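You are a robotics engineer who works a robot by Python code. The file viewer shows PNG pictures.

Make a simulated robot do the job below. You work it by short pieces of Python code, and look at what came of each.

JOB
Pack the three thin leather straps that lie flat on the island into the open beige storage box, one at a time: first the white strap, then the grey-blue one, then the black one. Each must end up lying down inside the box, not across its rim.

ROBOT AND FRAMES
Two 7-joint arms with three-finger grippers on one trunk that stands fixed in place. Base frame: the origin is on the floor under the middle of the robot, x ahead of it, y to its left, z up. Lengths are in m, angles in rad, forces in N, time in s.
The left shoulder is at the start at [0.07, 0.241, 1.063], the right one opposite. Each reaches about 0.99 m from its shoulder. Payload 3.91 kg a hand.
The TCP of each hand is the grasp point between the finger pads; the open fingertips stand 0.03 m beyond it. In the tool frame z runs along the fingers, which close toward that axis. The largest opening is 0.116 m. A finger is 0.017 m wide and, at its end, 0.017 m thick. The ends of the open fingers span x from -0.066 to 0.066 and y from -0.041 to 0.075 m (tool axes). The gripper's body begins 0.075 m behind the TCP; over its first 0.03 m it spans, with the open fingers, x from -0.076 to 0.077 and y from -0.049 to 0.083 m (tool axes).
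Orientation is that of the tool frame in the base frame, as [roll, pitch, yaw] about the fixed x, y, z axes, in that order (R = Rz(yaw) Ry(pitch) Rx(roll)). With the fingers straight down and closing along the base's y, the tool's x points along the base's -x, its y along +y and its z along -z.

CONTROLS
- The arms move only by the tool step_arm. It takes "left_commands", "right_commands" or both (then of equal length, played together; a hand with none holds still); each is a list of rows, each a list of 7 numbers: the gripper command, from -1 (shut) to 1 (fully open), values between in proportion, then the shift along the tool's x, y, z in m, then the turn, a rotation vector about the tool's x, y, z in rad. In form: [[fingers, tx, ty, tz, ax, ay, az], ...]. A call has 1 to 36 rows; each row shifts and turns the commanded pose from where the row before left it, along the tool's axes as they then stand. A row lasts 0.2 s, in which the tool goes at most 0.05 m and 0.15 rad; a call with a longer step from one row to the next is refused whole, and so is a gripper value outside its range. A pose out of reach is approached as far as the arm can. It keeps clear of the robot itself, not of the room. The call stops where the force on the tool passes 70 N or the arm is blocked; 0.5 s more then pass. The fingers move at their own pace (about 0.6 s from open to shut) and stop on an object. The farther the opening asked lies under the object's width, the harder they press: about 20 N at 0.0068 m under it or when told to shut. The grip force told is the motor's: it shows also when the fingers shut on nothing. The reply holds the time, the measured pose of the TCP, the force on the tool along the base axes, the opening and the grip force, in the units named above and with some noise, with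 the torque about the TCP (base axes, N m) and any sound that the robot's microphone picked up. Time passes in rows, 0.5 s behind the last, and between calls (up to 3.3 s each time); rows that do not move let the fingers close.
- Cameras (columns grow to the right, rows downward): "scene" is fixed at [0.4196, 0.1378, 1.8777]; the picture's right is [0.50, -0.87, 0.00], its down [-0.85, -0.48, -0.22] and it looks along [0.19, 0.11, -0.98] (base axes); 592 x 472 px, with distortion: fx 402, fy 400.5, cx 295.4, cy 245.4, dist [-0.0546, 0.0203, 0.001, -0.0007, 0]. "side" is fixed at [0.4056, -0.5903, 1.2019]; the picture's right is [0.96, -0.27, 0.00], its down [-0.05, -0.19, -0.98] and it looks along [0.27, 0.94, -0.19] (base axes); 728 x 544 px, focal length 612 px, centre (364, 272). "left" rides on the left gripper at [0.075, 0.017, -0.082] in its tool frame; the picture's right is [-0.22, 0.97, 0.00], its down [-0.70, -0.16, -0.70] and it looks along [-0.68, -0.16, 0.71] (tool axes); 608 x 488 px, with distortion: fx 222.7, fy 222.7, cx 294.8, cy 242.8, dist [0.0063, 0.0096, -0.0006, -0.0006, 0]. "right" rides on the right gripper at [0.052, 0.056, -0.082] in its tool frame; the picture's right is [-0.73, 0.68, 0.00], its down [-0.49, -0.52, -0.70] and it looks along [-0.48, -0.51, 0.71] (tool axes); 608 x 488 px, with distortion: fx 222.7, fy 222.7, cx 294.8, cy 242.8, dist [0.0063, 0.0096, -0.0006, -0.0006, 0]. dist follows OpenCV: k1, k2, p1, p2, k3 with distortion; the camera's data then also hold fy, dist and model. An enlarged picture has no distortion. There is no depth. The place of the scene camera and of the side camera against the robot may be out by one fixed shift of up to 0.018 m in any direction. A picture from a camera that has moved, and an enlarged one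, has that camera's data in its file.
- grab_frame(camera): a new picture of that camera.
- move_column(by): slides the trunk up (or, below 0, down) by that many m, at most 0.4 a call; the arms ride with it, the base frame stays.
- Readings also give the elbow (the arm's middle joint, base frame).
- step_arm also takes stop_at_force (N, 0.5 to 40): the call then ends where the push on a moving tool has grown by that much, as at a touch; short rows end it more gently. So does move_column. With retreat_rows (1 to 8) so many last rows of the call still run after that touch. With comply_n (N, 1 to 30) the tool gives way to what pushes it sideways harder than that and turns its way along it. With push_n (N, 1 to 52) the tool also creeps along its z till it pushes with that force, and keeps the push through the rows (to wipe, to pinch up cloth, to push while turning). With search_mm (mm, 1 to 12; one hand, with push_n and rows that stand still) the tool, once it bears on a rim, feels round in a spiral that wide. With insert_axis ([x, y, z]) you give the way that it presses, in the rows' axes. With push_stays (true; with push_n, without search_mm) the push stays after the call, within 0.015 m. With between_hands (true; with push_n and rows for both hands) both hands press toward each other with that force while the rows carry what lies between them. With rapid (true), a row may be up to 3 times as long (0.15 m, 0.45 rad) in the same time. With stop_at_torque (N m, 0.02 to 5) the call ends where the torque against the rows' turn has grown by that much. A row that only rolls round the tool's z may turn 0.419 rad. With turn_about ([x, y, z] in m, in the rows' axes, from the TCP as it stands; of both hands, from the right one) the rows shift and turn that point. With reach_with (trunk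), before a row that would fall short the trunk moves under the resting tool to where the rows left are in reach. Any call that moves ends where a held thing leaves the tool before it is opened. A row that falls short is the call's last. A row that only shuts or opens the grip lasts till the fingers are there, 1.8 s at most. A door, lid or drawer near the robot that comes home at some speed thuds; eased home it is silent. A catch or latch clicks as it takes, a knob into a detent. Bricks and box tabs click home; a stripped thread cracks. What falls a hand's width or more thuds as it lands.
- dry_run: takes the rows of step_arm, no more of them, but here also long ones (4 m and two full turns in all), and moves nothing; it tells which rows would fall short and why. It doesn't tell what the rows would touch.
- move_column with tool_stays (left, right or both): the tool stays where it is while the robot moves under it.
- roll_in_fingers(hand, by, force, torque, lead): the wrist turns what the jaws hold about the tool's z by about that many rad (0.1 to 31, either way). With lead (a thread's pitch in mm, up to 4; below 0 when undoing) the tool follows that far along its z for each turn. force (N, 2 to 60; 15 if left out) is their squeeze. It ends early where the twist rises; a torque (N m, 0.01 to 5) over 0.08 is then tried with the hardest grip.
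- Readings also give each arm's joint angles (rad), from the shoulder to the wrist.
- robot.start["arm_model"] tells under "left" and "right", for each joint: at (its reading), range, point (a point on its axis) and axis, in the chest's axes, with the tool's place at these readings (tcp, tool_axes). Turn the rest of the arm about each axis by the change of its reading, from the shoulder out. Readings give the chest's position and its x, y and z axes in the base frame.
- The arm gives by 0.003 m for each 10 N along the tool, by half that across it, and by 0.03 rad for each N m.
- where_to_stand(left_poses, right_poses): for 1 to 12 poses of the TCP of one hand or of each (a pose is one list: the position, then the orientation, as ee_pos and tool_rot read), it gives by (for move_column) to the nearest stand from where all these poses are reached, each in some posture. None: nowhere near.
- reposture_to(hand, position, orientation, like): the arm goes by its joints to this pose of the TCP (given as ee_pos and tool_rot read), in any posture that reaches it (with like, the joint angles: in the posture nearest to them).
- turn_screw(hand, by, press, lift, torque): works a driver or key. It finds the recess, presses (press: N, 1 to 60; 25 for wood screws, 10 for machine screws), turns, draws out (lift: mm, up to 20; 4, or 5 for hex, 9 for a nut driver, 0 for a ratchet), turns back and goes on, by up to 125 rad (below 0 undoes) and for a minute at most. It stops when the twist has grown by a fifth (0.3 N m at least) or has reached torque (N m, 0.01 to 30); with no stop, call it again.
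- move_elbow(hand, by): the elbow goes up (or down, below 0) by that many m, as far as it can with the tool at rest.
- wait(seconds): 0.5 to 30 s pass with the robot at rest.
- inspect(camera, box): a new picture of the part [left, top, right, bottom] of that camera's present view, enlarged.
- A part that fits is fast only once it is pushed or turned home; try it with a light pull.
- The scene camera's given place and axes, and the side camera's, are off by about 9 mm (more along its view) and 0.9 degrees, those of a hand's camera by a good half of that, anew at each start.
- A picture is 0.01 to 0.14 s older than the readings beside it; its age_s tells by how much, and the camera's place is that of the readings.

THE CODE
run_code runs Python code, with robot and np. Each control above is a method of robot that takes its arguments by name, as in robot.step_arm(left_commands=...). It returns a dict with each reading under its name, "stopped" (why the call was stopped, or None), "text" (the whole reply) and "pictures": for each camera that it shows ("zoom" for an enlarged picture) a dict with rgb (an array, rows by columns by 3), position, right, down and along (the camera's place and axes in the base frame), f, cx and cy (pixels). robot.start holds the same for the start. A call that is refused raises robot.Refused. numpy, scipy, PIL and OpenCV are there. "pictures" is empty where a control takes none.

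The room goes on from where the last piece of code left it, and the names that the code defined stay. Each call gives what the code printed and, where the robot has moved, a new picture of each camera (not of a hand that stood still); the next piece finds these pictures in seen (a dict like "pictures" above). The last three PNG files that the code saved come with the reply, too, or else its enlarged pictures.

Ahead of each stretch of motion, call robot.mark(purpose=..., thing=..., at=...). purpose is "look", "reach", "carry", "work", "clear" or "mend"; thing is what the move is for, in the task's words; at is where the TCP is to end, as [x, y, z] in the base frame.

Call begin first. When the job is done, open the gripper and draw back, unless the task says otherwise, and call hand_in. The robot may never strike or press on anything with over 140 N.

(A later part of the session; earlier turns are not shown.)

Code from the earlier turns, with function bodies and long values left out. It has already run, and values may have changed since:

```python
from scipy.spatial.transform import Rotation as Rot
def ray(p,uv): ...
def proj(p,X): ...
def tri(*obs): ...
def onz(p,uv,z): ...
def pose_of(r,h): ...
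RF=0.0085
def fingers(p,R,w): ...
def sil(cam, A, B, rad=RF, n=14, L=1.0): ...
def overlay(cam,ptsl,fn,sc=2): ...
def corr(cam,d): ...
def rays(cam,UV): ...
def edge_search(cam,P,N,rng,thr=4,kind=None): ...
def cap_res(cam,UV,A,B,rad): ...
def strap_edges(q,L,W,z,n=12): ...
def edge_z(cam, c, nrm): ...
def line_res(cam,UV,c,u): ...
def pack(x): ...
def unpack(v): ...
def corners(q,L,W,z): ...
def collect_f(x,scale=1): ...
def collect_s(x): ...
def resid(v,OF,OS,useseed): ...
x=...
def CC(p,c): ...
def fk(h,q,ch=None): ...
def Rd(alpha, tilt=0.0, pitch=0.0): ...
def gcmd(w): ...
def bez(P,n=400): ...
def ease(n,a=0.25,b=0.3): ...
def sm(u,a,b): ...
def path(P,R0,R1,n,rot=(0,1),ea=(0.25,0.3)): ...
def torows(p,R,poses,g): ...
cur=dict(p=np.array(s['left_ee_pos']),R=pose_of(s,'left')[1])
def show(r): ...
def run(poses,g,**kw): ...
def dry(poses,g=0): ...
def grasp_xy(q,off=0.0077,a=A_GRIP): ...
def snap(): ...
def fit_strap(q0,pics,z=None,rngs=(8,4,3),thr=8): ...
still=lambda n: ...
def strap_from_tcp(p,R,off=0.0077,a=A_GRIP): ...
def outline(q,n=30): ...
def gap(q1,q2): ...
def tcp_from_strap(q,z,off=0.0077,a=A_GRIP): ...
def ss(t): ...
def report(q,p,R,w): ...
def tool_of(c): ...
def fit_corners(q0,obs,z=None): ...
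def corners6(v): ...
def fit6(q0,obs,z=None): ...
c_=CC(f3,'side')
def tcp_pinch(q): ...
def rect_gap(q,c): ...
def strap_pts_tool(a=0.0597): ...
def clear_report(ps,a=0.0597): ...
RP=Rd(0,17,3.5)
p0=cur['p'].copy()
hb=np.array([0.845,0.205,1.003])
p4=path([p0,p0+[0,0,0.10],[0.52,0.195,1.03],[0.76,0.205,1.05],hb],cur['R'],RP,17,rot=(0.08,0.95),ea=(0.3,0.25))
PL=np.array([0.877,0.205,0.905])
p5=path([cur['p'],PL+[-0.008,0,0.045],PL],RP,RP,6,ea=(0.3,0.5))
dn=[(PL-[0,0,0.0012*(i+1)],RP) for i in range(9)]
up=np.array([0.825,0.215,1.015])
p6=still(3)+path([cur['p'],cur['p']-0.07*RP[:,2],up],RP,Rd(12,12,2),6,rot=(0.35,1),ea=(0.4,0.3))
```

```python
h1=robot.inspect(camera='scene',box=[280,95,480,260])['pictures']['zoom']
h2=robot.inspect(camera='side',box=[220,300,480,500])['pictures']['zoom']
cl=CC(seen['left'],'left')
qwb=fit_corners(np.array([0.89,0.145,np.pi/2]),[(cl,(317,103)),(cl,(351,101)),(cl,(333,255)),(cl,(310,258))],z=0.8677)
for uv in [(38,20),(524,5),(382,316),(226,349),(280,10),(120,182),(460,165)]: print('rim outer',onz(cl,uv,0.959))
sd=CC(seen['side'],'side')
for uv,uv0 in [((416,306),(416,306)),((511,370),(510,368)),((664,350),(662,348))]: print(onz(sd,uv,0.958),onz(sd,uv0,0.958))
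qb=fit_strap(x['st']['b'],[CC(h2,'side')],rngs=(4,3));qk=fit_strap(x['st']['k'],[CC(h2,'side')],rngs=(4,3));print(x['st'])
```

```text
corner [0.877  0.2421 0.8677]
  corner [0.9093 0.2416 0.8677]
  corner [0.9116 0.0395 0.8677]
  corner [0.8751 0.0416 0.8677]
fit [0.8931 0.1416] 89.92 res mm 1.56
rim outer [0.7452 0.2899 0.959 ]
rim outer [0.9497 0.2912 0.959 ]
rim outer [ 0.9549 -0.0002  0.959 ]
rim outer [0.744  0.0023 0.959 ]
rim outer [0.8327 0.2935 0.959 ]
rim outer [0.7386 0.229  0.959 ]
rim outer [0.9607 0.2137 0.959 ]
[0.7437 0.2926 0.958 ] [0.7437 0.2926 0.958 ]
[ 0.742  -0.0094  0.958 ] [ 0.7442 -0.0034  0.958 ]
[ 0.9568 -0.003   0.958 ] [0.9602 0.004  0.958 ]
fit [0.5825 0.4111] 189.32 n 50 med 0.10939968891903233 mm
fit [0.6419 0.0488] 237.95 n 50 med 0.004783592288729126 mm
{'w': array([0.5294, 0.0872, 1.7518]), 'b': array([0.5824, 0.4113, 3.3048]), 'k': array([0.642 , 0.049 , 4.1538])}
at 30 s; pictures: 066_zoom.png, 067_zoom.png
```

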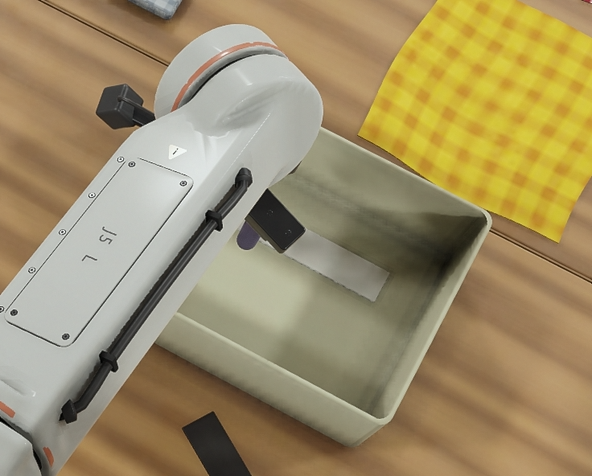

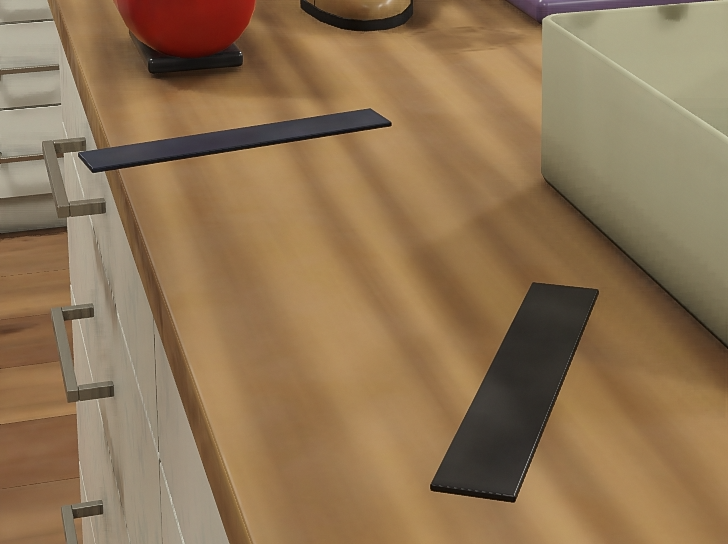

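```python
qb=x['st']['b'].copy()
gb,ab=grasp_xy(qb,a=0.003);print(gb,ab)
hov=np.r_[gb,0.903]
p7=path([cur['p'],[0.74,0.27,1.06],hov+[0.02,-0.02,0.12],hov],cur['R'],Rd(ab),17,rot=(0,0.97),ea=(0.22,0.25))
for p,R in p7:
    T=np.array([f[0] for f in fingers(p,R,0.076)]);print(p,T[:,0].max().round(3),T[:,1].min().round(3),(T[:,2].min()-RF).round(3))
dry(p7+[tcp_from_strap([0.521,0.395,np.radians(150)],0.8893,a=0.003),tcp_from_strap([0.521,0.395,np.radians(150)],0.8805,a=0.06)])
```

```text
[0.5807 0.4033] 99.35271441332858
[0.8221 0.2169 1.0165] 0.871 0.173 0.982
[0.8133 0.2227 1.0205] 0.862 0.179 0.986
[0.7984 0.2329 1.0259] 0.846 0.189 0.991
[0.7774 0.2477 1.0309] 0.823 0.203 0.996
[0.7546 0.2642 1.0333] 0.798 0.219 0.998
[0.732  0.281  1.0329] 0.772 0.236 0.998
[0.7097 0.298  1.0299] 0.745 0.255 0.995
[0.6879 0.3149 1.0242] 0.717 0.274 0.99
[0.6667 0.3315 1.0158] 0.694 0.294 0.982
[0.6466 0.3477 1.0045] 0.678 0.314 0.971
[0.6278 0.3629 0.99  ] 0.664 0.333 0.958
[0.611  0.3768 0.9722] 0.65 0.352 0.941
[0.597  0.3887 0.951 ] 0.639 0.364 0.92
[0.5881 0.3965 0.9311] 0.631 0.369 0.901
[0.5834 0.4007 0.9158] 0.627 0.371 0.886
[0.5813 0.4027 0.9062] 0.625 0.373 0.876
[0.5807 0.4033 0.903 ] 0.624 0.374 0.873
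rows 19 max step 0.0689 0.687
every row is in reach
at 30 s; pictures: scene, side
```

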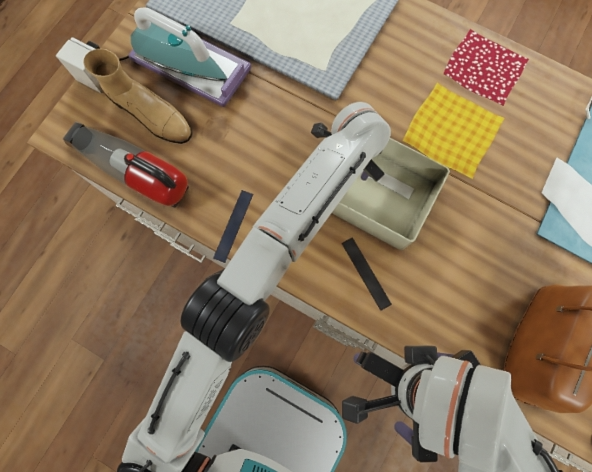

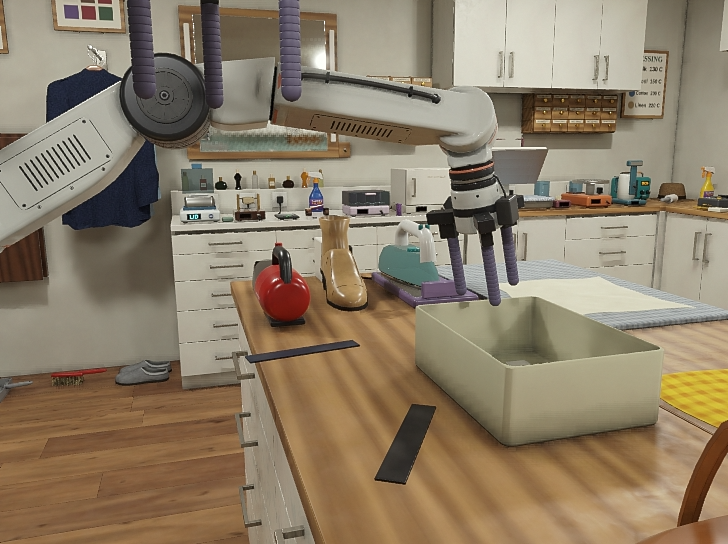

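```python
def path2(P,R0,R1,n,ea=(0.25,0.3),er=(0.15,0.2),r0=0):
    ps=path(P,R0,R0,n,ea=ea);rv=Rot.from_matrix(R1@R0.T).as_rotvec();U=np.r_[np.zeros(r0),ease(n-r0,*er)]
    return [(p,Rot.from_rotvec(rv*u).as_matrix()@R0) for (p,_),u in zip(ps,U)]
p7=path2([cur['p'],[0.74,0.27,1.04],hov+[0.02,-0.02,0.12],hov],cur['R'],Rd(ab),14)
robot.mark(purpose='reach',thing='grey-blue strap',at=[*map(float,gb),0.889])
r=run(p7,gcmd(0.076))
i1=robot.inspect(camera='side',box=[230,300,400,410])['pictures']['zoom']
qb1=fit_strap(qb,[CC(seen['left'] if False else robot.grab_frame(camera='left')['pictures']['left'],'left')],rngs=(5,3))
qb2=fit_strap(qb,[CC(i1,'side')],rngs=(4,3))
```

```text
rows 14 max step 0.0355 0.133
t 33.5 stop None p [0.5801 0.4029 0.9027] alpha 99.2 z-axis [ 0.0016  0.0029 -1.    ] F [0.4, -0.3, -0.1] M [0.0, -0.01, 0.01] w 0.0753 gf 0.1
   q [2.595, 0.058, -0.344, 1.759, 0.435, -0.993, -0.01] elbow [0.2883, 0.2718, 1.3633] err [-0.0006 -0.0004 -0.0003] [ 0.0029 -0.0016 -0.0026]
fit [0.5816 0.4112] 189.34 n 42 med 0.05472075725456868 mm
fit [0.5825 0.4108] 189.36 n 46 med 0.07112219580551774 mm
at 34 s; pictures: scene, left, side, 071_zoom.png
```

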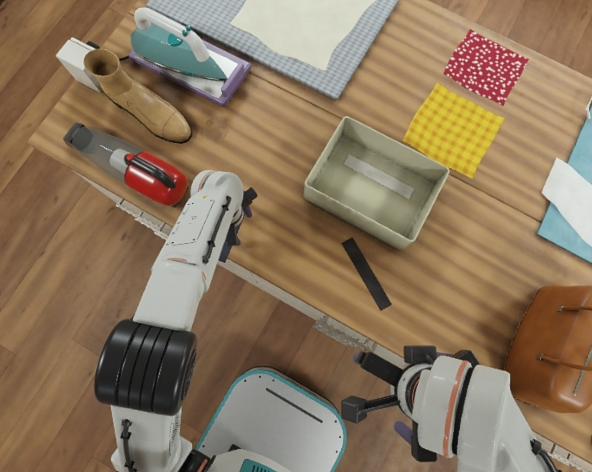

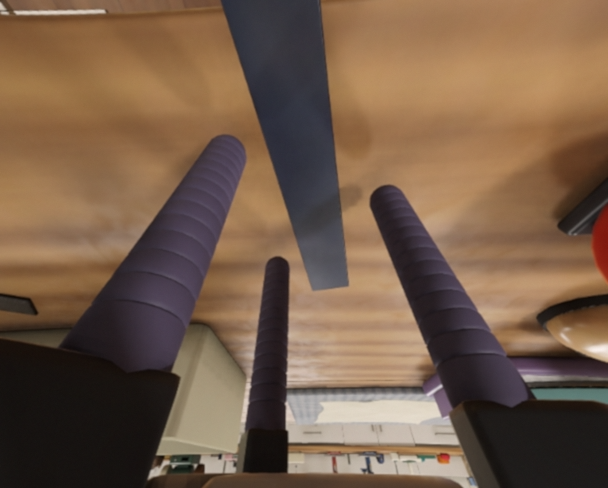

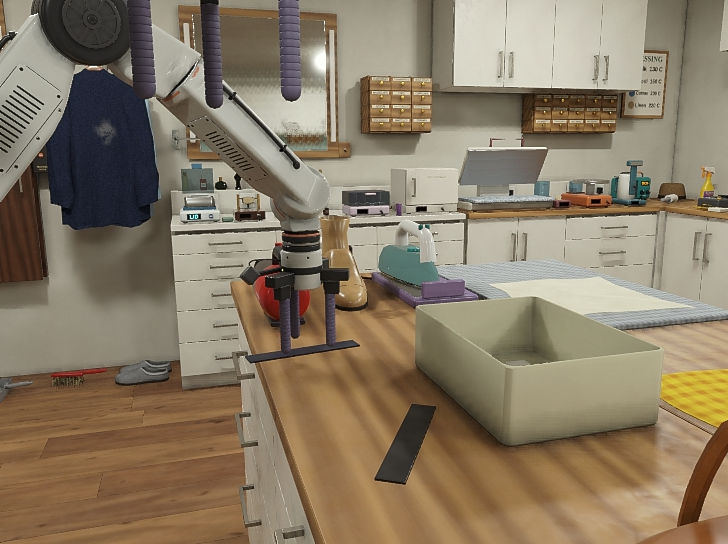

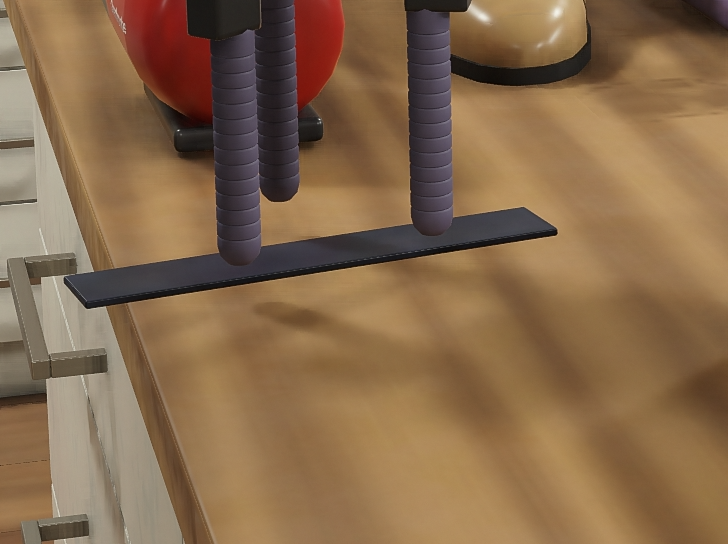

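```python
ZS=0.8893
ps=[(np.r_[gb,z],Rd(ab)) for z in (0.899,0.894,0.891,0.8898,ZS,ZS,ZS,ZS)]
r=run(ps,[gcmd(w) for w in (0.076,0.076,0.076,0.064,0.054,0.046,0.0405,0.0405)]);print(r.get('left_mean force'))
```

```text
rows 8 max step 0.005 0.0
t 35.5 stop None p [0.5803 0.4023 0.8918] alpha 99.2 z-axis [-0.0031  0.0001 -1.    ] F [-0.3, -0.1, 5.9] M [0.0, -0.03, -0.03] w 0.0391 gf 0.6
   q [2.573, 0.063, -0.339, 1.754, 0.431, -0.974, -0.016] elbow [0.2951, 0.2799, 1.3571] err [-0.0004 -0.001   0.0025] [ 0.0001  0.0031 -0.0026]
[-0.09, 0.25, 4.6]
at 36 s; pictures: scene, left, side
```

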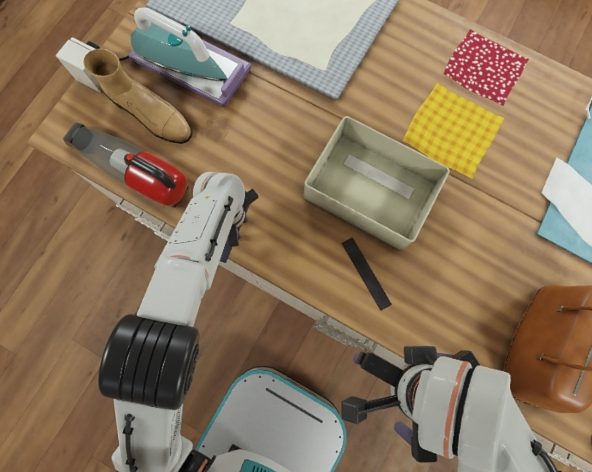

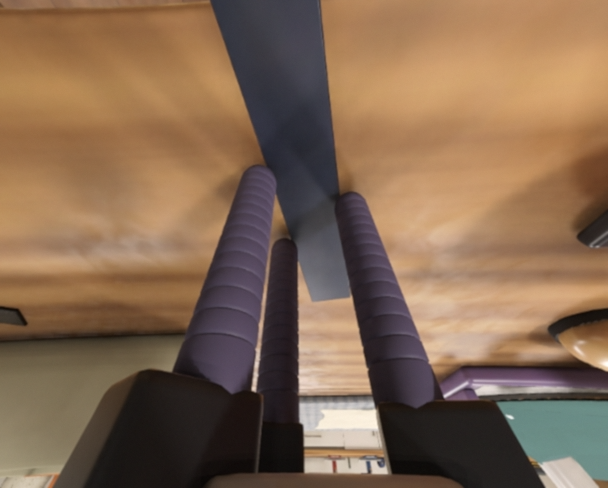

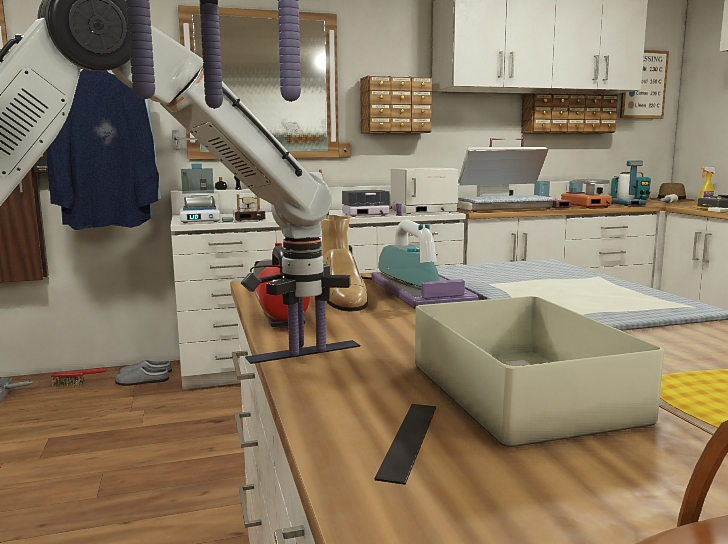

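```python
qs=strap_from_tcp(cur['p'],cur['R'],a=0.003);qe=np.array([0.522,0.398,np.radians(150)])
ps=[tcp_from_strap(qs+(qe-qs)*u,ZS,a=0.003) for u in ease(9,0.3,0.3)]
robot.mark(purpose='work',thing='grey-blue strap',at=list(map(float,ps[-1][0])))
r=run(ps,gcmd(0.0405))
j1=robot.inspect(camera='side',box=[200,310,370,420])['pictures']['zoom']
j2=robot.grab_frame(camera='left')['pictures']['left']
qb1=fit_strap(qe,[CC(j2,'left')],rngs=(10,5,3))
qb2=fit_strap(qe,[CC(j1,'side')],rngs=(10,5,3))
c_=CC(j1,'side');overlay(c_,[np.c_[outline(qb1,12),np.full(48,x['z'])]],'o1.png',1)
c_=CC(j2,'left');overlay(c_,[np.c_[outline(qb1,12),np.full(48,x['z'])],np.array([[0.5,y,0.8595] for y in np.arange(0.25,0.55,0.005)])],'o2.png',2)
```

```text
rows 9 max step 0.0169 0.888
Traceback (most recent call last):
  File "code35", line 5, in <module>
    r=run(ps,gcmd(0.0405))
  File "code9", line 32, in run
    rows=torows(cur['p'],cur['R'],poses,g);r=robot.step_arm(left_commands=rows,**kw);log.append(r)
                                             ~~~~~~~~~~~~~~^^^^^^^^^^^^^^^^^^^^^^^^^
Refused: row 2 steps farther than a row can; nothing moved
at 36 s; pictures: scene, side
```

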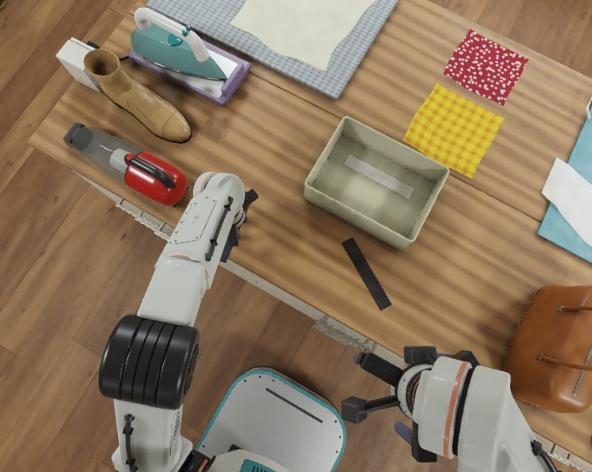

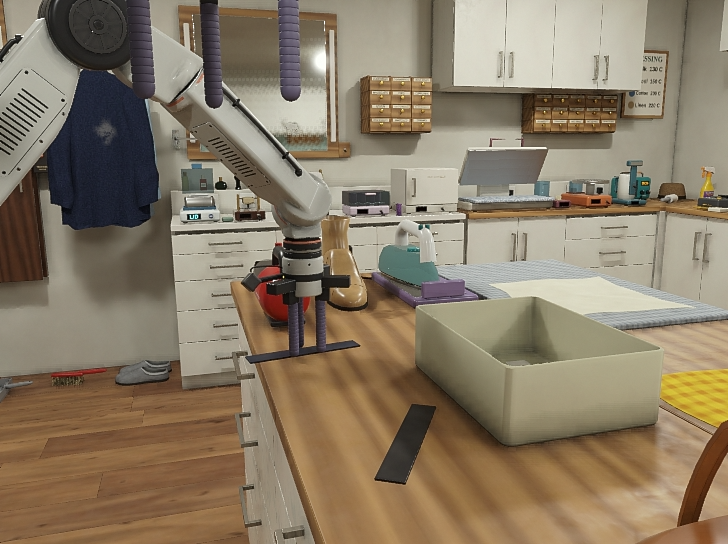

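```python
qs[2]%=2*np.pi
ps=[tcp_from_strap(qs+(qe-qs)*u,ZS,a=0.003) for u in ease(9,0.3,0.3)]
assert abs(qs[2]-qe[2])<0.8
robot.mark(purpose='work',thing='grey-blue strap',at=list(map(float,ps[-1][0])))
r=run(ps,gcmd(0.0405))
j1=robot.inspect(camera='side',box=[200,310,370,420])['pictures']['zoom']
j2=robot.grab_frame(camera='left')['pictures']['left']
qb1=fit_strap(qe,[CC(j2,'left')],rngs=(10,5,3))
qb2=fit_strap(qe,[CC(j1,'side')],rngs=(10,5,3))
c_=CC(j1,'side');overlay(c_,[np.c_[outline(qb1,12),np.full(48,x['z'])]],'o1.png',1)
c_=CC(j2,'left');overlay(c_,[np.c_[outline(qb1,12),np.full(48,x['z'])],np.array([[0.5,y,0.8595] for y in np.arange(0.25,0.55,0.005)])],'o2.png',2)
```

```text
rows 9 max step 0.0106 0.109
t 37.7 stop None p [0.5171 0.3922 0.8926] alpha 59.89 z-axis [ 0.0035  0.0021 -1.    ] F [1.1, -1.1, 3.7] M [0.0, -0.02, 0.02] w 0.0398 gf 0.7
   q [2.754, 0.182, -0.272, 1.988, 0.127, -0.846, -0.555] elbow [0.2367, 0.3175, 1.3852] err [ 0.0015 -0.0006  0.0033] [ 0.0021 -0.0035 -0.002 ]
fit [0.5259 0.3962] 151.57 n 35 med 0.12774647298913144 mm
fit [0.5253 0.3974] 152.19 n 47 med 0.11240578038712565 mm
at 38 s; pictures: scene, left, side, o1.png, o2.png
```

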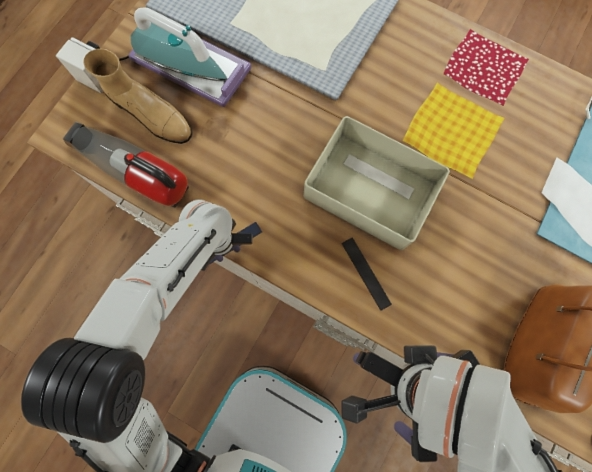

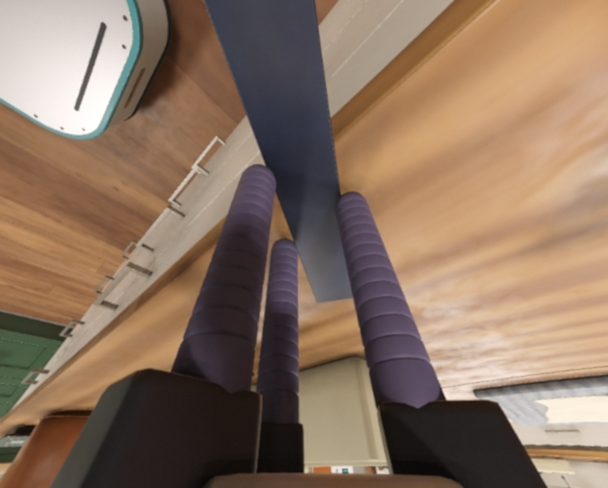

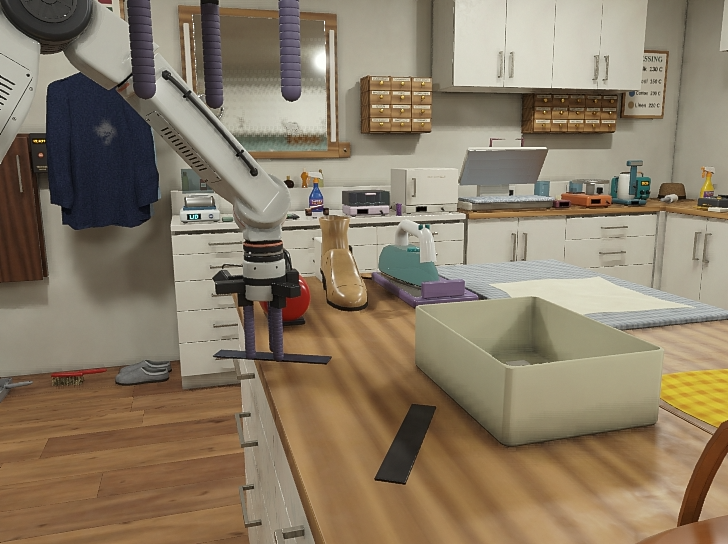

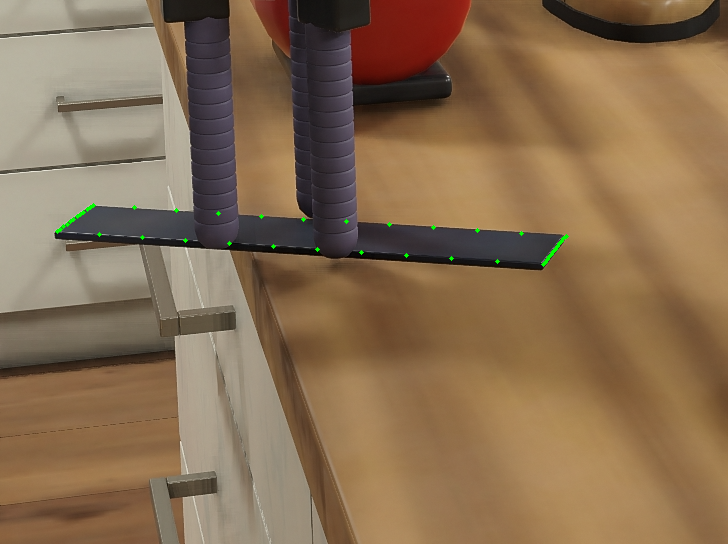

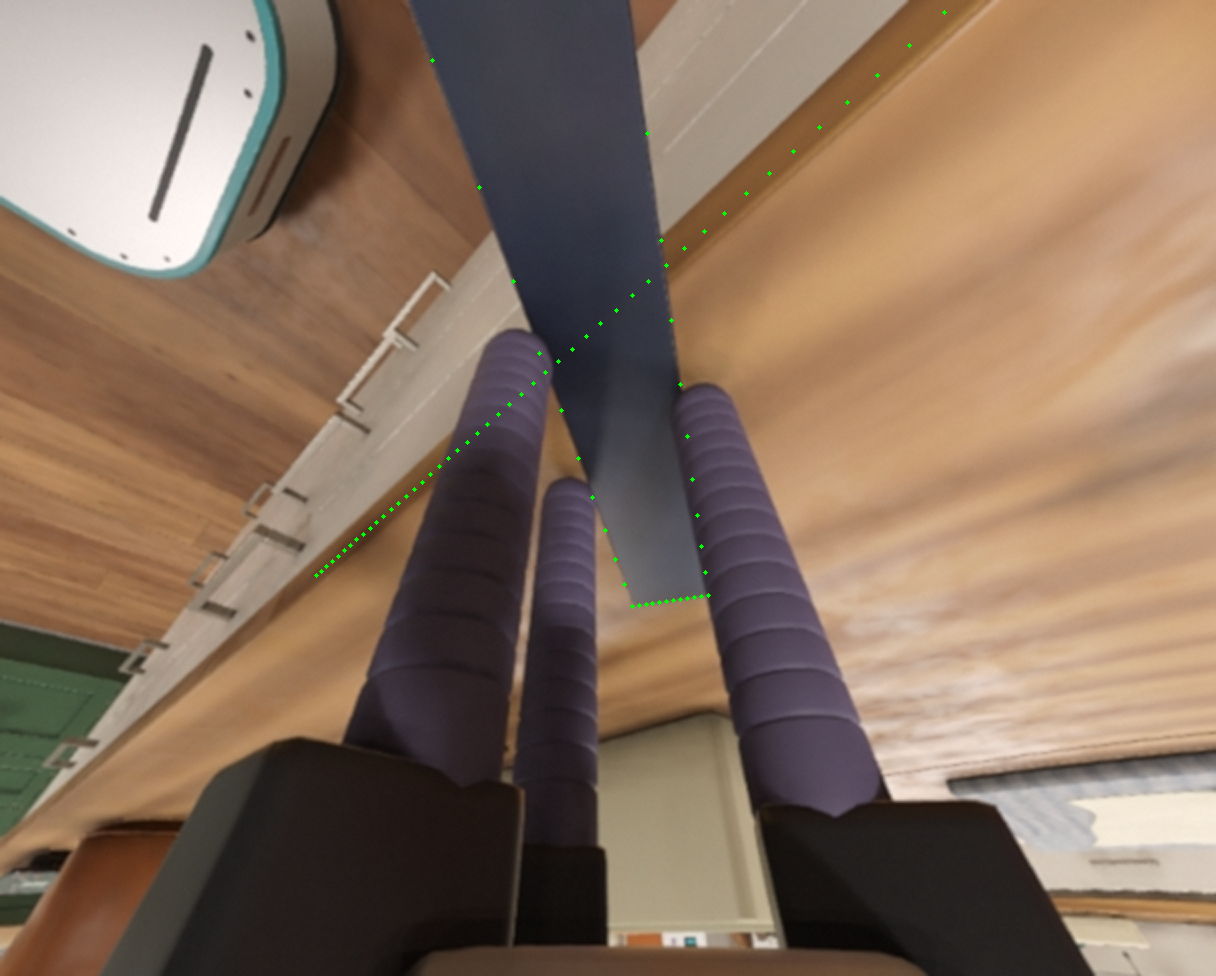

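```python
def regrip(q,a1=0.0597,zt=0.892,zg=0.8806,w=0.058):
    u=np.array([np.cos(q[2]),np.sin(q[2])]);a0=(cur['p'][:2]-q[:2])@u;R=Rd(np.degrees(q[2])-90)
    f=lambda a,z:tcp_from_strap(q,z,off=0.0087,a=a)
    ps=[(np.r_[cur['p'][:2],0.8905],cur['R']),f(a0,zt)]
    ps+=[f(a0+(a1-a0)*t,z) for t,z in[(0.1,zt),(0.35,zt),(0.65,zt),(0.88,zt),(0.98,zt-0.0015),(1,zt-0.0065),(1,zg+0.001),(1,zg),(1,zg),(1,zg)]]
    g=[gcmd(w)]*(len(ps)-2)+[gcmd(0.044)]*2
    for p,R in ps: print(p,[round(rect_gap(q,f_[0]),4) for f_ in fingers(p,R,w)],[round(0.5-f_[0][0]-RF,4) for f_ in fingers(p,R,w)])
    return ps,g
qb3=np.array([0.5257,0.3967,np.radians(151.8)])
ps,g=regrip(qb3)
robot.mark(purpose='reach',thing='grey-blue strap',at=list(map(float,ps[-1][0])))
r=run(ps,g)
j1=robot.inspect(camera='side',box=[190,310,360,420])
j2=robot.inspect(camera='left',box=[200,100,460,360])
```

```text
[0.5156 0.3928 0.8905] [np.float64(0.0041), np.float64(0.0028), np.float64(0.0007)] [np.float64(-0.0428), np.float64(-0.0428), np.float64(0.0134)]
[0.5153 0.3924 0.892 ] [np.float64(0.0036), np.float64(0.0023), np.float64(0.0023)] [np.float64(-0.0415), np.float64(-0.0436), np.float64(0.0137)]
[0.5107 0.3949 0.892 ] [np.float64(0.0036), np.float64(0.0023), np.float64(0.0023)] [np.float64(-0.0369), np.float64(-0.0389), np.float64(0.0183)]
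[0.4991 0.4011 0.892 ] [np.float64(0.0036), np.float64(0.0023), np.float64(0.0023)] [np.float64(-0.0253), np.float64(-0.0274), np.float64(0.0299)]
[0.4852 0.4085 0.892 ] [np.float64(0.0036), np.float64(0.0023), np.float64(0.0023)] [np.float64(-0.0114), np.float64(-0.0135), np.float64(0.0438)]
[0.4745 0.4143 0.892 ] [np.float64(0.0036), np.float64(0.0023), np.float64(0.0023)] [np.float64(-0.0008), np.float64(-0.0028), np.float64(0.0544)]
[0.4699 0.4167 0.8905] [np.float64(0.0036), np.float64(0.0023), np.float64(0.0023)] [np.float64(0.0039), np.float64(0.0018), np.float64(0.0591)]
[0.469  0.4172 0.8855] [np.float64(0.0036), np.float64(0.0023), np.float64(0.0023)] [np.float64(0.0048), np.float64(0.0028), np.float64(0.06)]
[0.469  0.4172 0.8816] [np.float64(0.0036), np.float64(0.0023), np.float64(0.0023)] [np.float64(0.0048), np.float64(0.0028), np.float64(0.06)]
[0.469  0.4172 0.8806] [np.float64(0.0036), np.float64(0.0023), np.float64(0.0023)] [np.float64(0.0048), np.float64(0.0028), np.float64(0.06)]
[0.469  0.4172 0.8806] [np.float64(0.0036), np.float64(0.0023), np.float64(0.0023)] [np.float64(0.0048), np.float64(0.0028), np.float64(0.06)]
[0.469  0.4172 0.8806] [np.float64(0.0036), np.float64(0.0023), np.float64(0.0023)] [np.float64(0.0048), np.float64(0.0028), np.float64(0.06)]
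rows 12 max step 0.0158 0.031
t 40.4 stop None p [0.4689 0.4181 0.8816] alpha 61.66 z-axis [ 0.0001 -0.0019 -1.    ] F [-0.5, 0.1, 1.0] M [-0.02, -0.03, 0.01] w 0.0495 gf 15.9
   q [2.82, 0.218, -0.361, 2.098, 0.077, -0.775, -0.607] elbow [0.212, 0.3294, 1.3962] err [-0.0001  0.0009  0.001 ] [-0.0019 -0.0001 -0.0024]
at 40 s; pictures: scene, left, side, 083_zoom.png, 084_zoom.png
```

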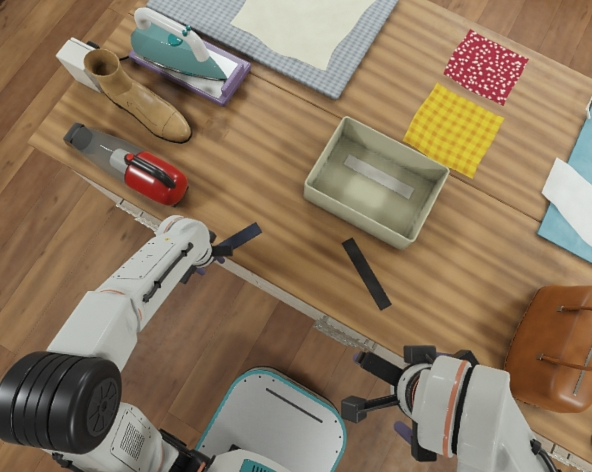

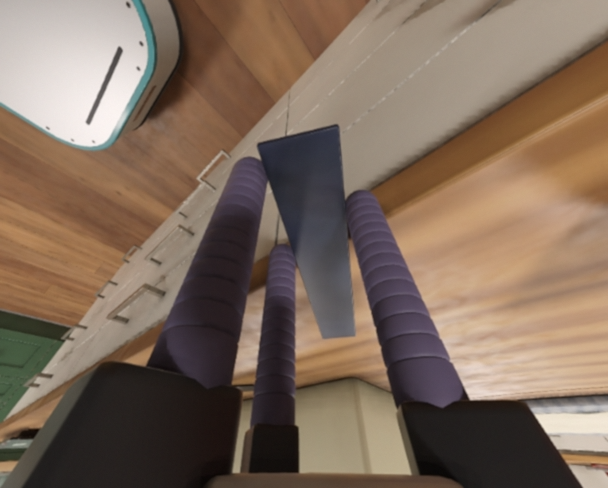

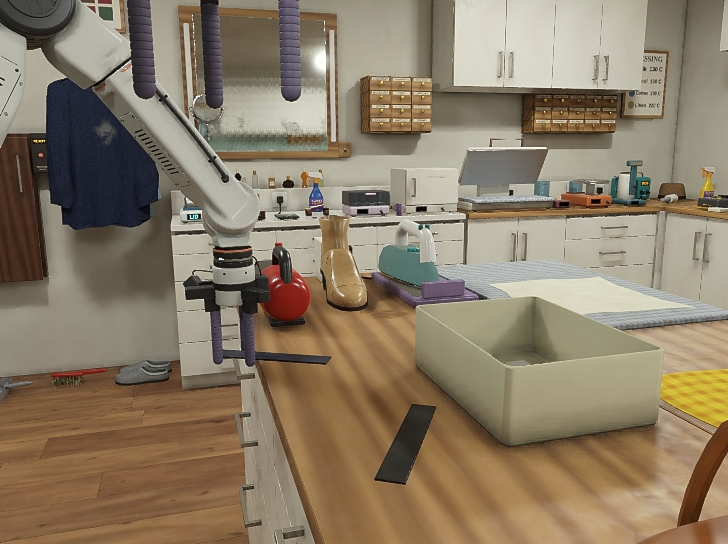

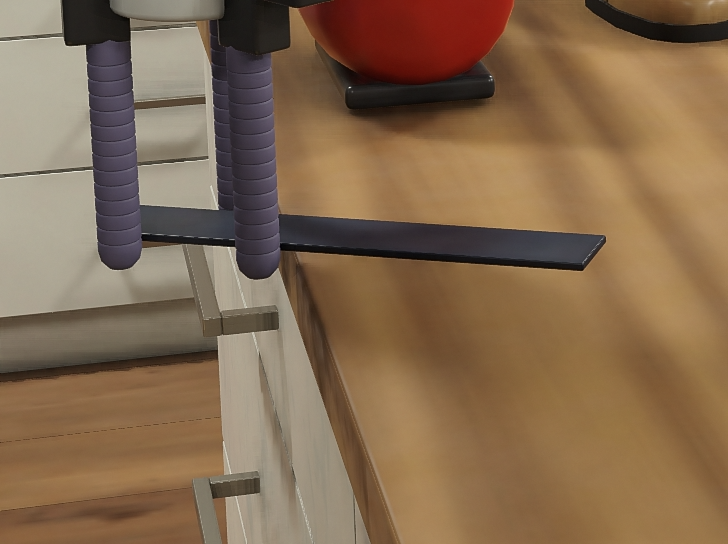

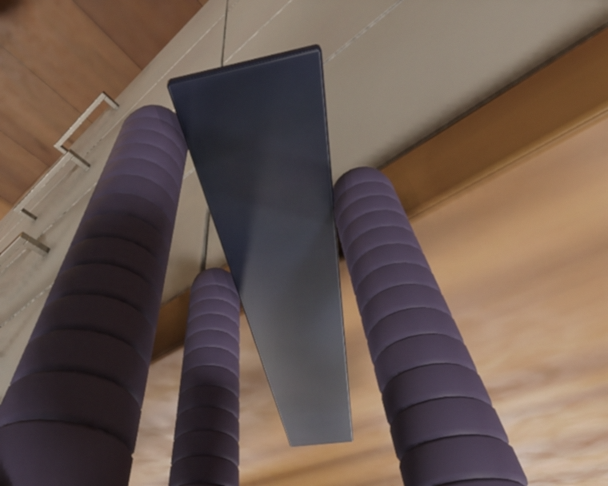

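```python
BX=(0.738,0.960,-0.012,0.294)
def box_clear(Q):
    # distance of points to the box's walls (taken 5 mm thick, rim at 0.96)
    dx=np.maximum(BX[0]-Q[:,0],Q[:,0]-BX[1]);dy=np.maximum(BX[2]-Q[:,1],Q[:,1]-BX[3])
    out=np.hypot(np.maximum(dx,0),np.maximum(dy,0));ins=np.maximum(-np.maximum(dx,dy)-0.005,0)
    return np.hypot(out+ins,np.maximum(Q[:,2]-0.96,0))
def held_clear(ps,p0,R0,w=0.05,strap=True):
    prev=(p0,R0);res=[]
    for p,R in ps:
        m=1
        for t in (0.25,0.5,0.75,1):
            pp=prev[0]+(p-prev[0])*t;RR=Rot.from_rotvec(Rot.from_matrix(R@prev[1].T).as_rotvec()*t).as_matrix()@prev[1]
            if strap: m=min(m,box_clear(pp+np.array([[sx-0.059,0.0083+sy,0.0205] for sx in np.linspace(-.1,.1,41) for sy in(-0.0167,0,0.0167)])@RR.T).min())
            m=min(m,box_clear(np.concatenate([np.linspace(a,b,20) for a,b in fingers(pp,RR,w)])).min()-RF)
        print(p,'clear',round(m,3),'wrist',np.linalg.norm(p-0.225*R[:,2]-[0.07,0.241,1.0635]).round(3));prev=(p,R)
RP2=Rd(0,9,3);PL2=np.array([0.833,0.202,0.9005]);p0=cur['p'].copy()
pb=path([p0,p0+[0,0,0.11],[0.55,0.37,1.03],[0.74,0.25,1.07],[0.815,0.202,1.10],PL2+[-0.01,0,0.08],PL2],cur['R'],RP2,22,rot=(0.06,0.72),ea=(0.22,0.28))
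held_clear(pb,p0,cur['R']);dry(pb)
```

```text
[0.469  0.4172 0.8843] clear 0.136 wrist 0.439
[0.4696 0.4169 0.8955] clear 0.136 wrist 0.44
[0.4727 0.4151 0.9137] clear 0.132 wrist 0.445
[0.4815 0.4098 0.9376] clear 0.121 wrist 0.454
[0.4995 0.3989 0.9633] clear 0.1 wrist 0.471
[0.524 0.384 0.985] clear 0.076 wrist 0.492
[0.5511 0.3674 1.002 ] clear 0.063 wrist 0.514
[0.5795 0.3499 1.0157] clear 0.056 wrist 0.537
[0.6086 0.3319 1.0269] clear 0.055 wrist 0.56
[0.6383 0.3135 1.0359] clear 0.055 wrist 0.585
[0.6683 0.2949 1.0427] clear 0.058 wrist 0.609
[0.6988 0.2761 1.0468] clear 0.061 wrist 0.635
[0.7295 0.2573 1.0473] clear 0.057 wrist 0.66
[0.7599 0.2388 1.0422] clear 0.049 wrist 0.685
[0.7881 0.2221 1.0278] clear 0.044 wrist 0.709
[0.8096 0.2102 1.0019] clear 0.043 wrist 0.724
[0.8211 0.2047 0.9725] clear 0.04 wrist 0.729
[0.8267 0.2027 0.9469] clear 0.043 wrist 0.731
[0.8298 0.2021 0.9266] clear 0.044 wrist 0.731
[0.8316 0.202  0.9121] clear 0.045 wrist 0.732
[0.8326 0.202  0.9034] clear 0.045 wrist 0.732
[0.833  0.202  0.9005] clear 0.045 wrist 0.732
rows 22 max step 0.036 0.125
every row is in reach
at 40 s; pictures: scene, side
```

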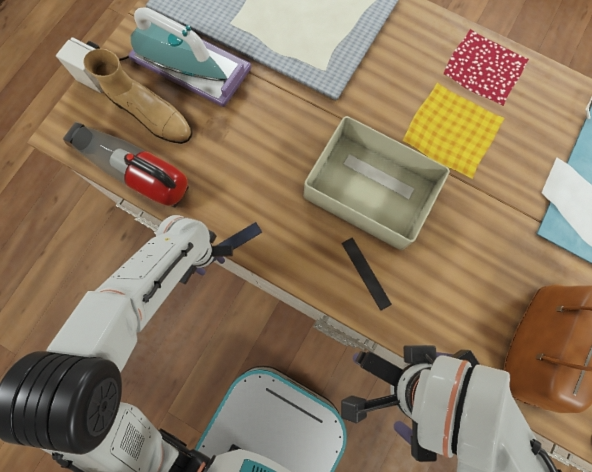

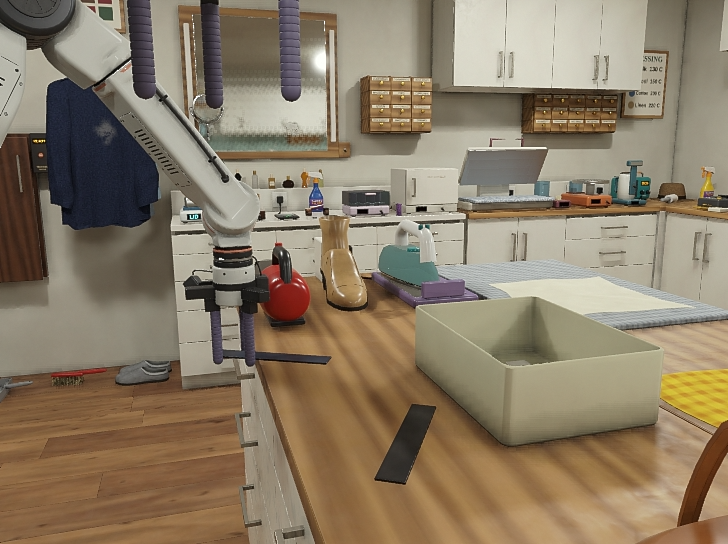

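```python
pb=path([p0,p0+[0,0,0.11],[0.55,0.37,1.02],[0.74,0.25,1.05],[0.815,0.202,1.085],PL2+[-0.01,0,0.08],PL2],cur['R'],RP2,22,rot=(0.06,0.72),ea=(0.22,0.28))
robot.mark(purpose='carry',thing='grey-blue strap',at=list(map(float,PL2)))
r=run(pb,gcmd(0.044))
```

```text
rows 22 max step 0.0351 0.125
t 45.8 stop None p [0.8316 0.2016 0.9028] alpha -0.42 z-axis [ 0.1589  0.0525 -0.9859] F [0.4, -0.5, -1.0] M [-0.04, 0.0, 0.01] w 0.0495 gf 14.6
   q [2.061, 0.009, 0.206, 0.796, 0.094, -1.332, -1.023] elbow [0.4121, 0.239, 1.21] err [-0.0014 -0.0004  0.0023] [ 0.0006 -0.0025  0.0011]
at 46 s; pictures: scene, left, side
```

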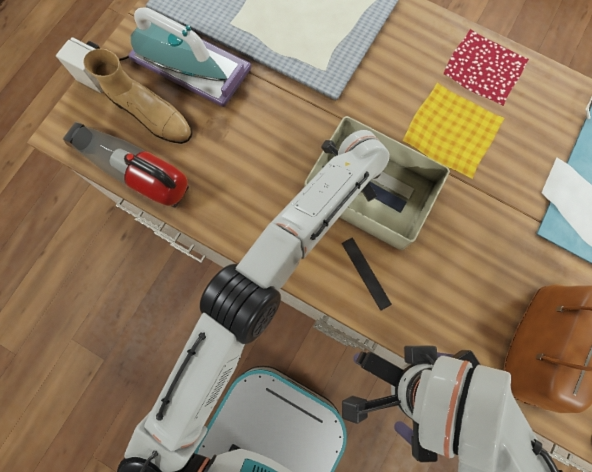

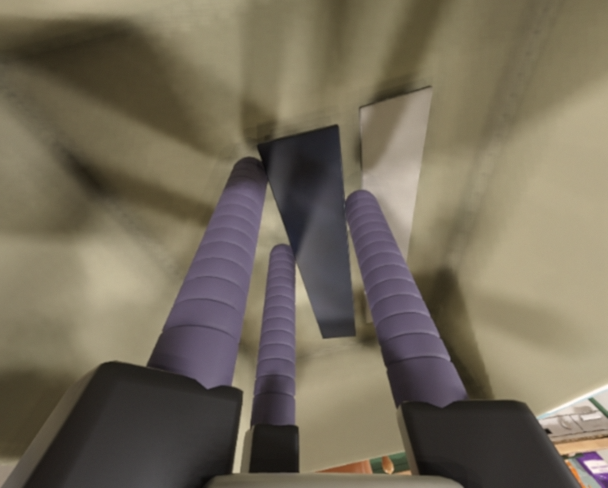

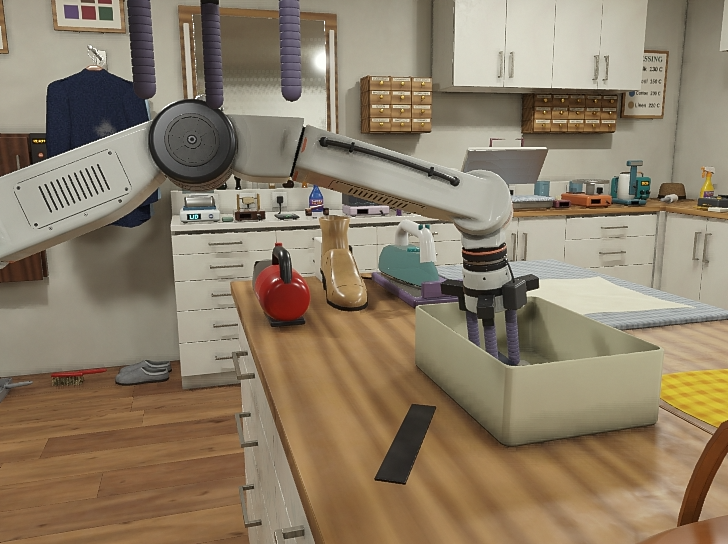

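```python
up=np.array([0.795,0.185,1.015])
p6=still(3)+path([cur['p'],cur['p']-0.085*RP2[:,2],up],RP2,Rd(-6,6,1.5),6,rot=(0.35,1),ea=(0.4,0.3))
held_clear(p6,cur['p'],cur['R'],w=0.076,strap=False)
robot.mark(purpose='clear',thing='grey-blue strap',at=list(map(float,up)))
r=run(p6,[gcmd(0.060)]*6+[gcmd(0.076)]*3)
```

```text
[0.833  0.202  0.9005] clear 0.037 wrist 0.732
[0.833  0.202  0.9005] clear 0.037 wrist 0.732
[0.833  0.202  0.9005] clear 0.037 wrist 0.732
[0.8319 0.2016 0.907 ] clear 0.037 wrist 0.731
[0.8284 0.2004 0.9264] clear 0.038 wrist 0.73
[0.8214 0.1975 0.956 ] clear 0.039 wrist 0.729
[0.8115 0.1931 0.9856] clear 0.037 wrist 0.73
[0.7999 0.1875 1.0082] clear 0.031 wrist 0.728
[0.795 0.185 1.015] clear 0.031 wrist 0.726
rows 9 max step 0.0316 0.053
t 48.3 stop None p [0.7942 0.1854 1.0154] alpha -6.09 z-axis [ 0.1072  0.0219 -0.994 ] F [-0.6, -0.3, -0.7] M [0.01, 0.0, 0.05] w 0.0754 gf 0.0
   q [2.238, 0.033, 0.278, 0.836, 0.183, -1.576, -1.016] elbow [0.3795, 0.2439, 1.2649] err [-0.0008  0.0004  0.0004] [-0.0043 -0.0027  0.0013]
at 48 s; pictures: scene, left, side
```

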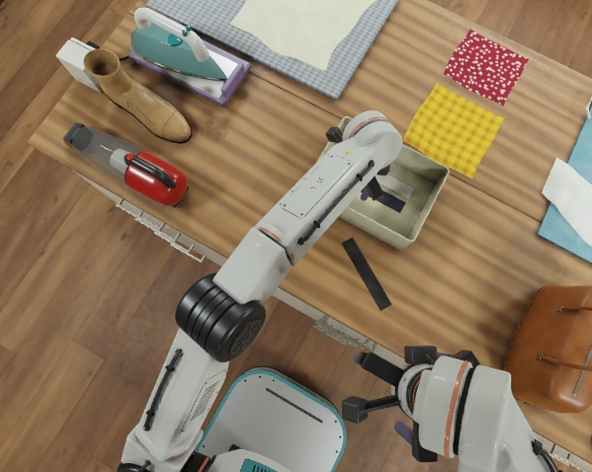

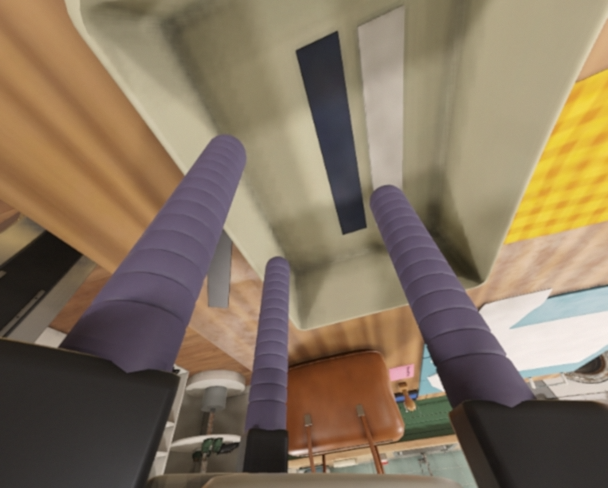

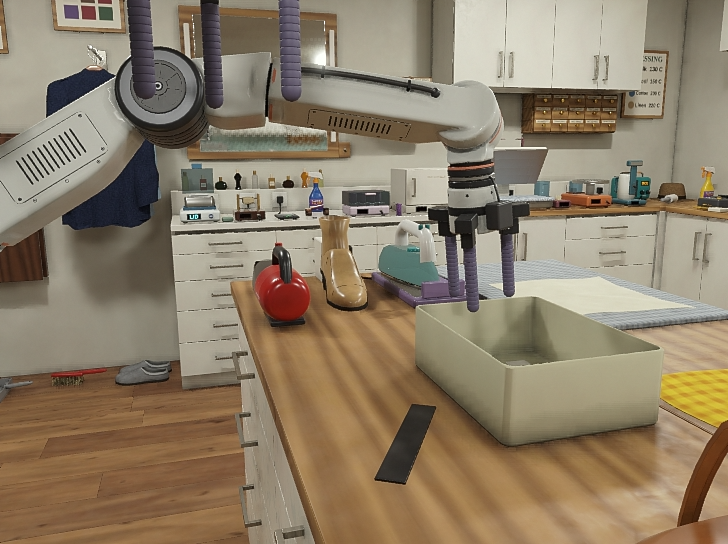

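```python
cl=CC(seen['left'],'left')
qbb=fit_corners(np.array([0.845,0.145,np.pi/2]),[(cl,(296,50)),(cl,(337,31)),(cl,(366,227)),(cl,(342,234))],z=0.8677)
k1=robot.inspect(camera='side',box=[340,385,470,500])['pictures']['zoom']
qk=fit_strap(x['st']['k'],[CC(k1,'side')],rngs=(6,3));qk=qk-[0,0,np.pi]
AK=0.035
hp,hR=tcp_from_strap(qk,0.903,a=AK);print(hp)
p8=path2([cur['p'],[0.72,0.13,1.04],hp+[0,0,0.15],hp],cur['R'],hR,10,ea=(0.3,0.35))
held_clear(p8,cur['p'],cur['R'],w=0.076,strap=False)
qe=np.array([0.521,0.175,np.radians(30)])
RP3=Rd(0,4,-3);PL3=np.array([0.788,0.083,0.9])
dry(p8+[tcp_from_strap(qk,ZS,a=AK),tcp_from_strap(qe,ZS,a=AK),tcp_from_strap(qe,0.8806,a=-0.06),(np.array([0.55,0.14,1.0]),Rd(-45)),(np.array([0.76,0.09,1.02]),RP3),(PL3+[0,0,0.07],RP3),(PL3,RP3)])
for z in (1.03,0.97,0.9): print(np.linalg.norm(np.r_[PL3[:2],z]-0.225*RP3[:,2]-[0.07,0.241,1.0635]))
```

```text
corner [0.8289 0.244  0.8677]
  corner [0.8611 0.2438 0.8677]
  corner [0.8606 0.0463 0.8677]
  corner [0.8281 0.0473 0.8677]
fit [0.8447 0.145 ] 89.82 res mm 1.4
fit [0.642  0.0487] 237.94 n 50 med 0.0029809941399596245 mm
[0.654  0.0824 0.903 ]
[0.7899 0.1813 1.0167] clear 0.03 wrist 0.722
[0.7745 0.17   1.0215] clear 0.028 wrist 0.712
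[0.7486 0.1511 1.0279] clear 0.03 wrist 0.694
[0.717  0.128  1.0301] clear 0.039 wrist 0.671
[0.6869 0.1062 1.0187] clear 0.031 wrist 0.646
[0.6663 0.0913 0.9894] clear 0.02 wrist 0.625
[0.6572 0.0847 0.9533] clear 0.022 wrist 0.613
[0.6546 0.0828 0.9254] clear 0.031 wrist 0.609
[0.6541 0.0824 0.9086] clear 0.034 wrist 0.609
[0.654  0.0824 0.903 ] clear 0.036 wrist 0.609
rows 17 max step 0.2168 0.792
every row is in reach
0.7422716770858416
0.7291707109258153
0.7199303595383341
at 48 s; pictures: scene, side, 092_zoom.png
```

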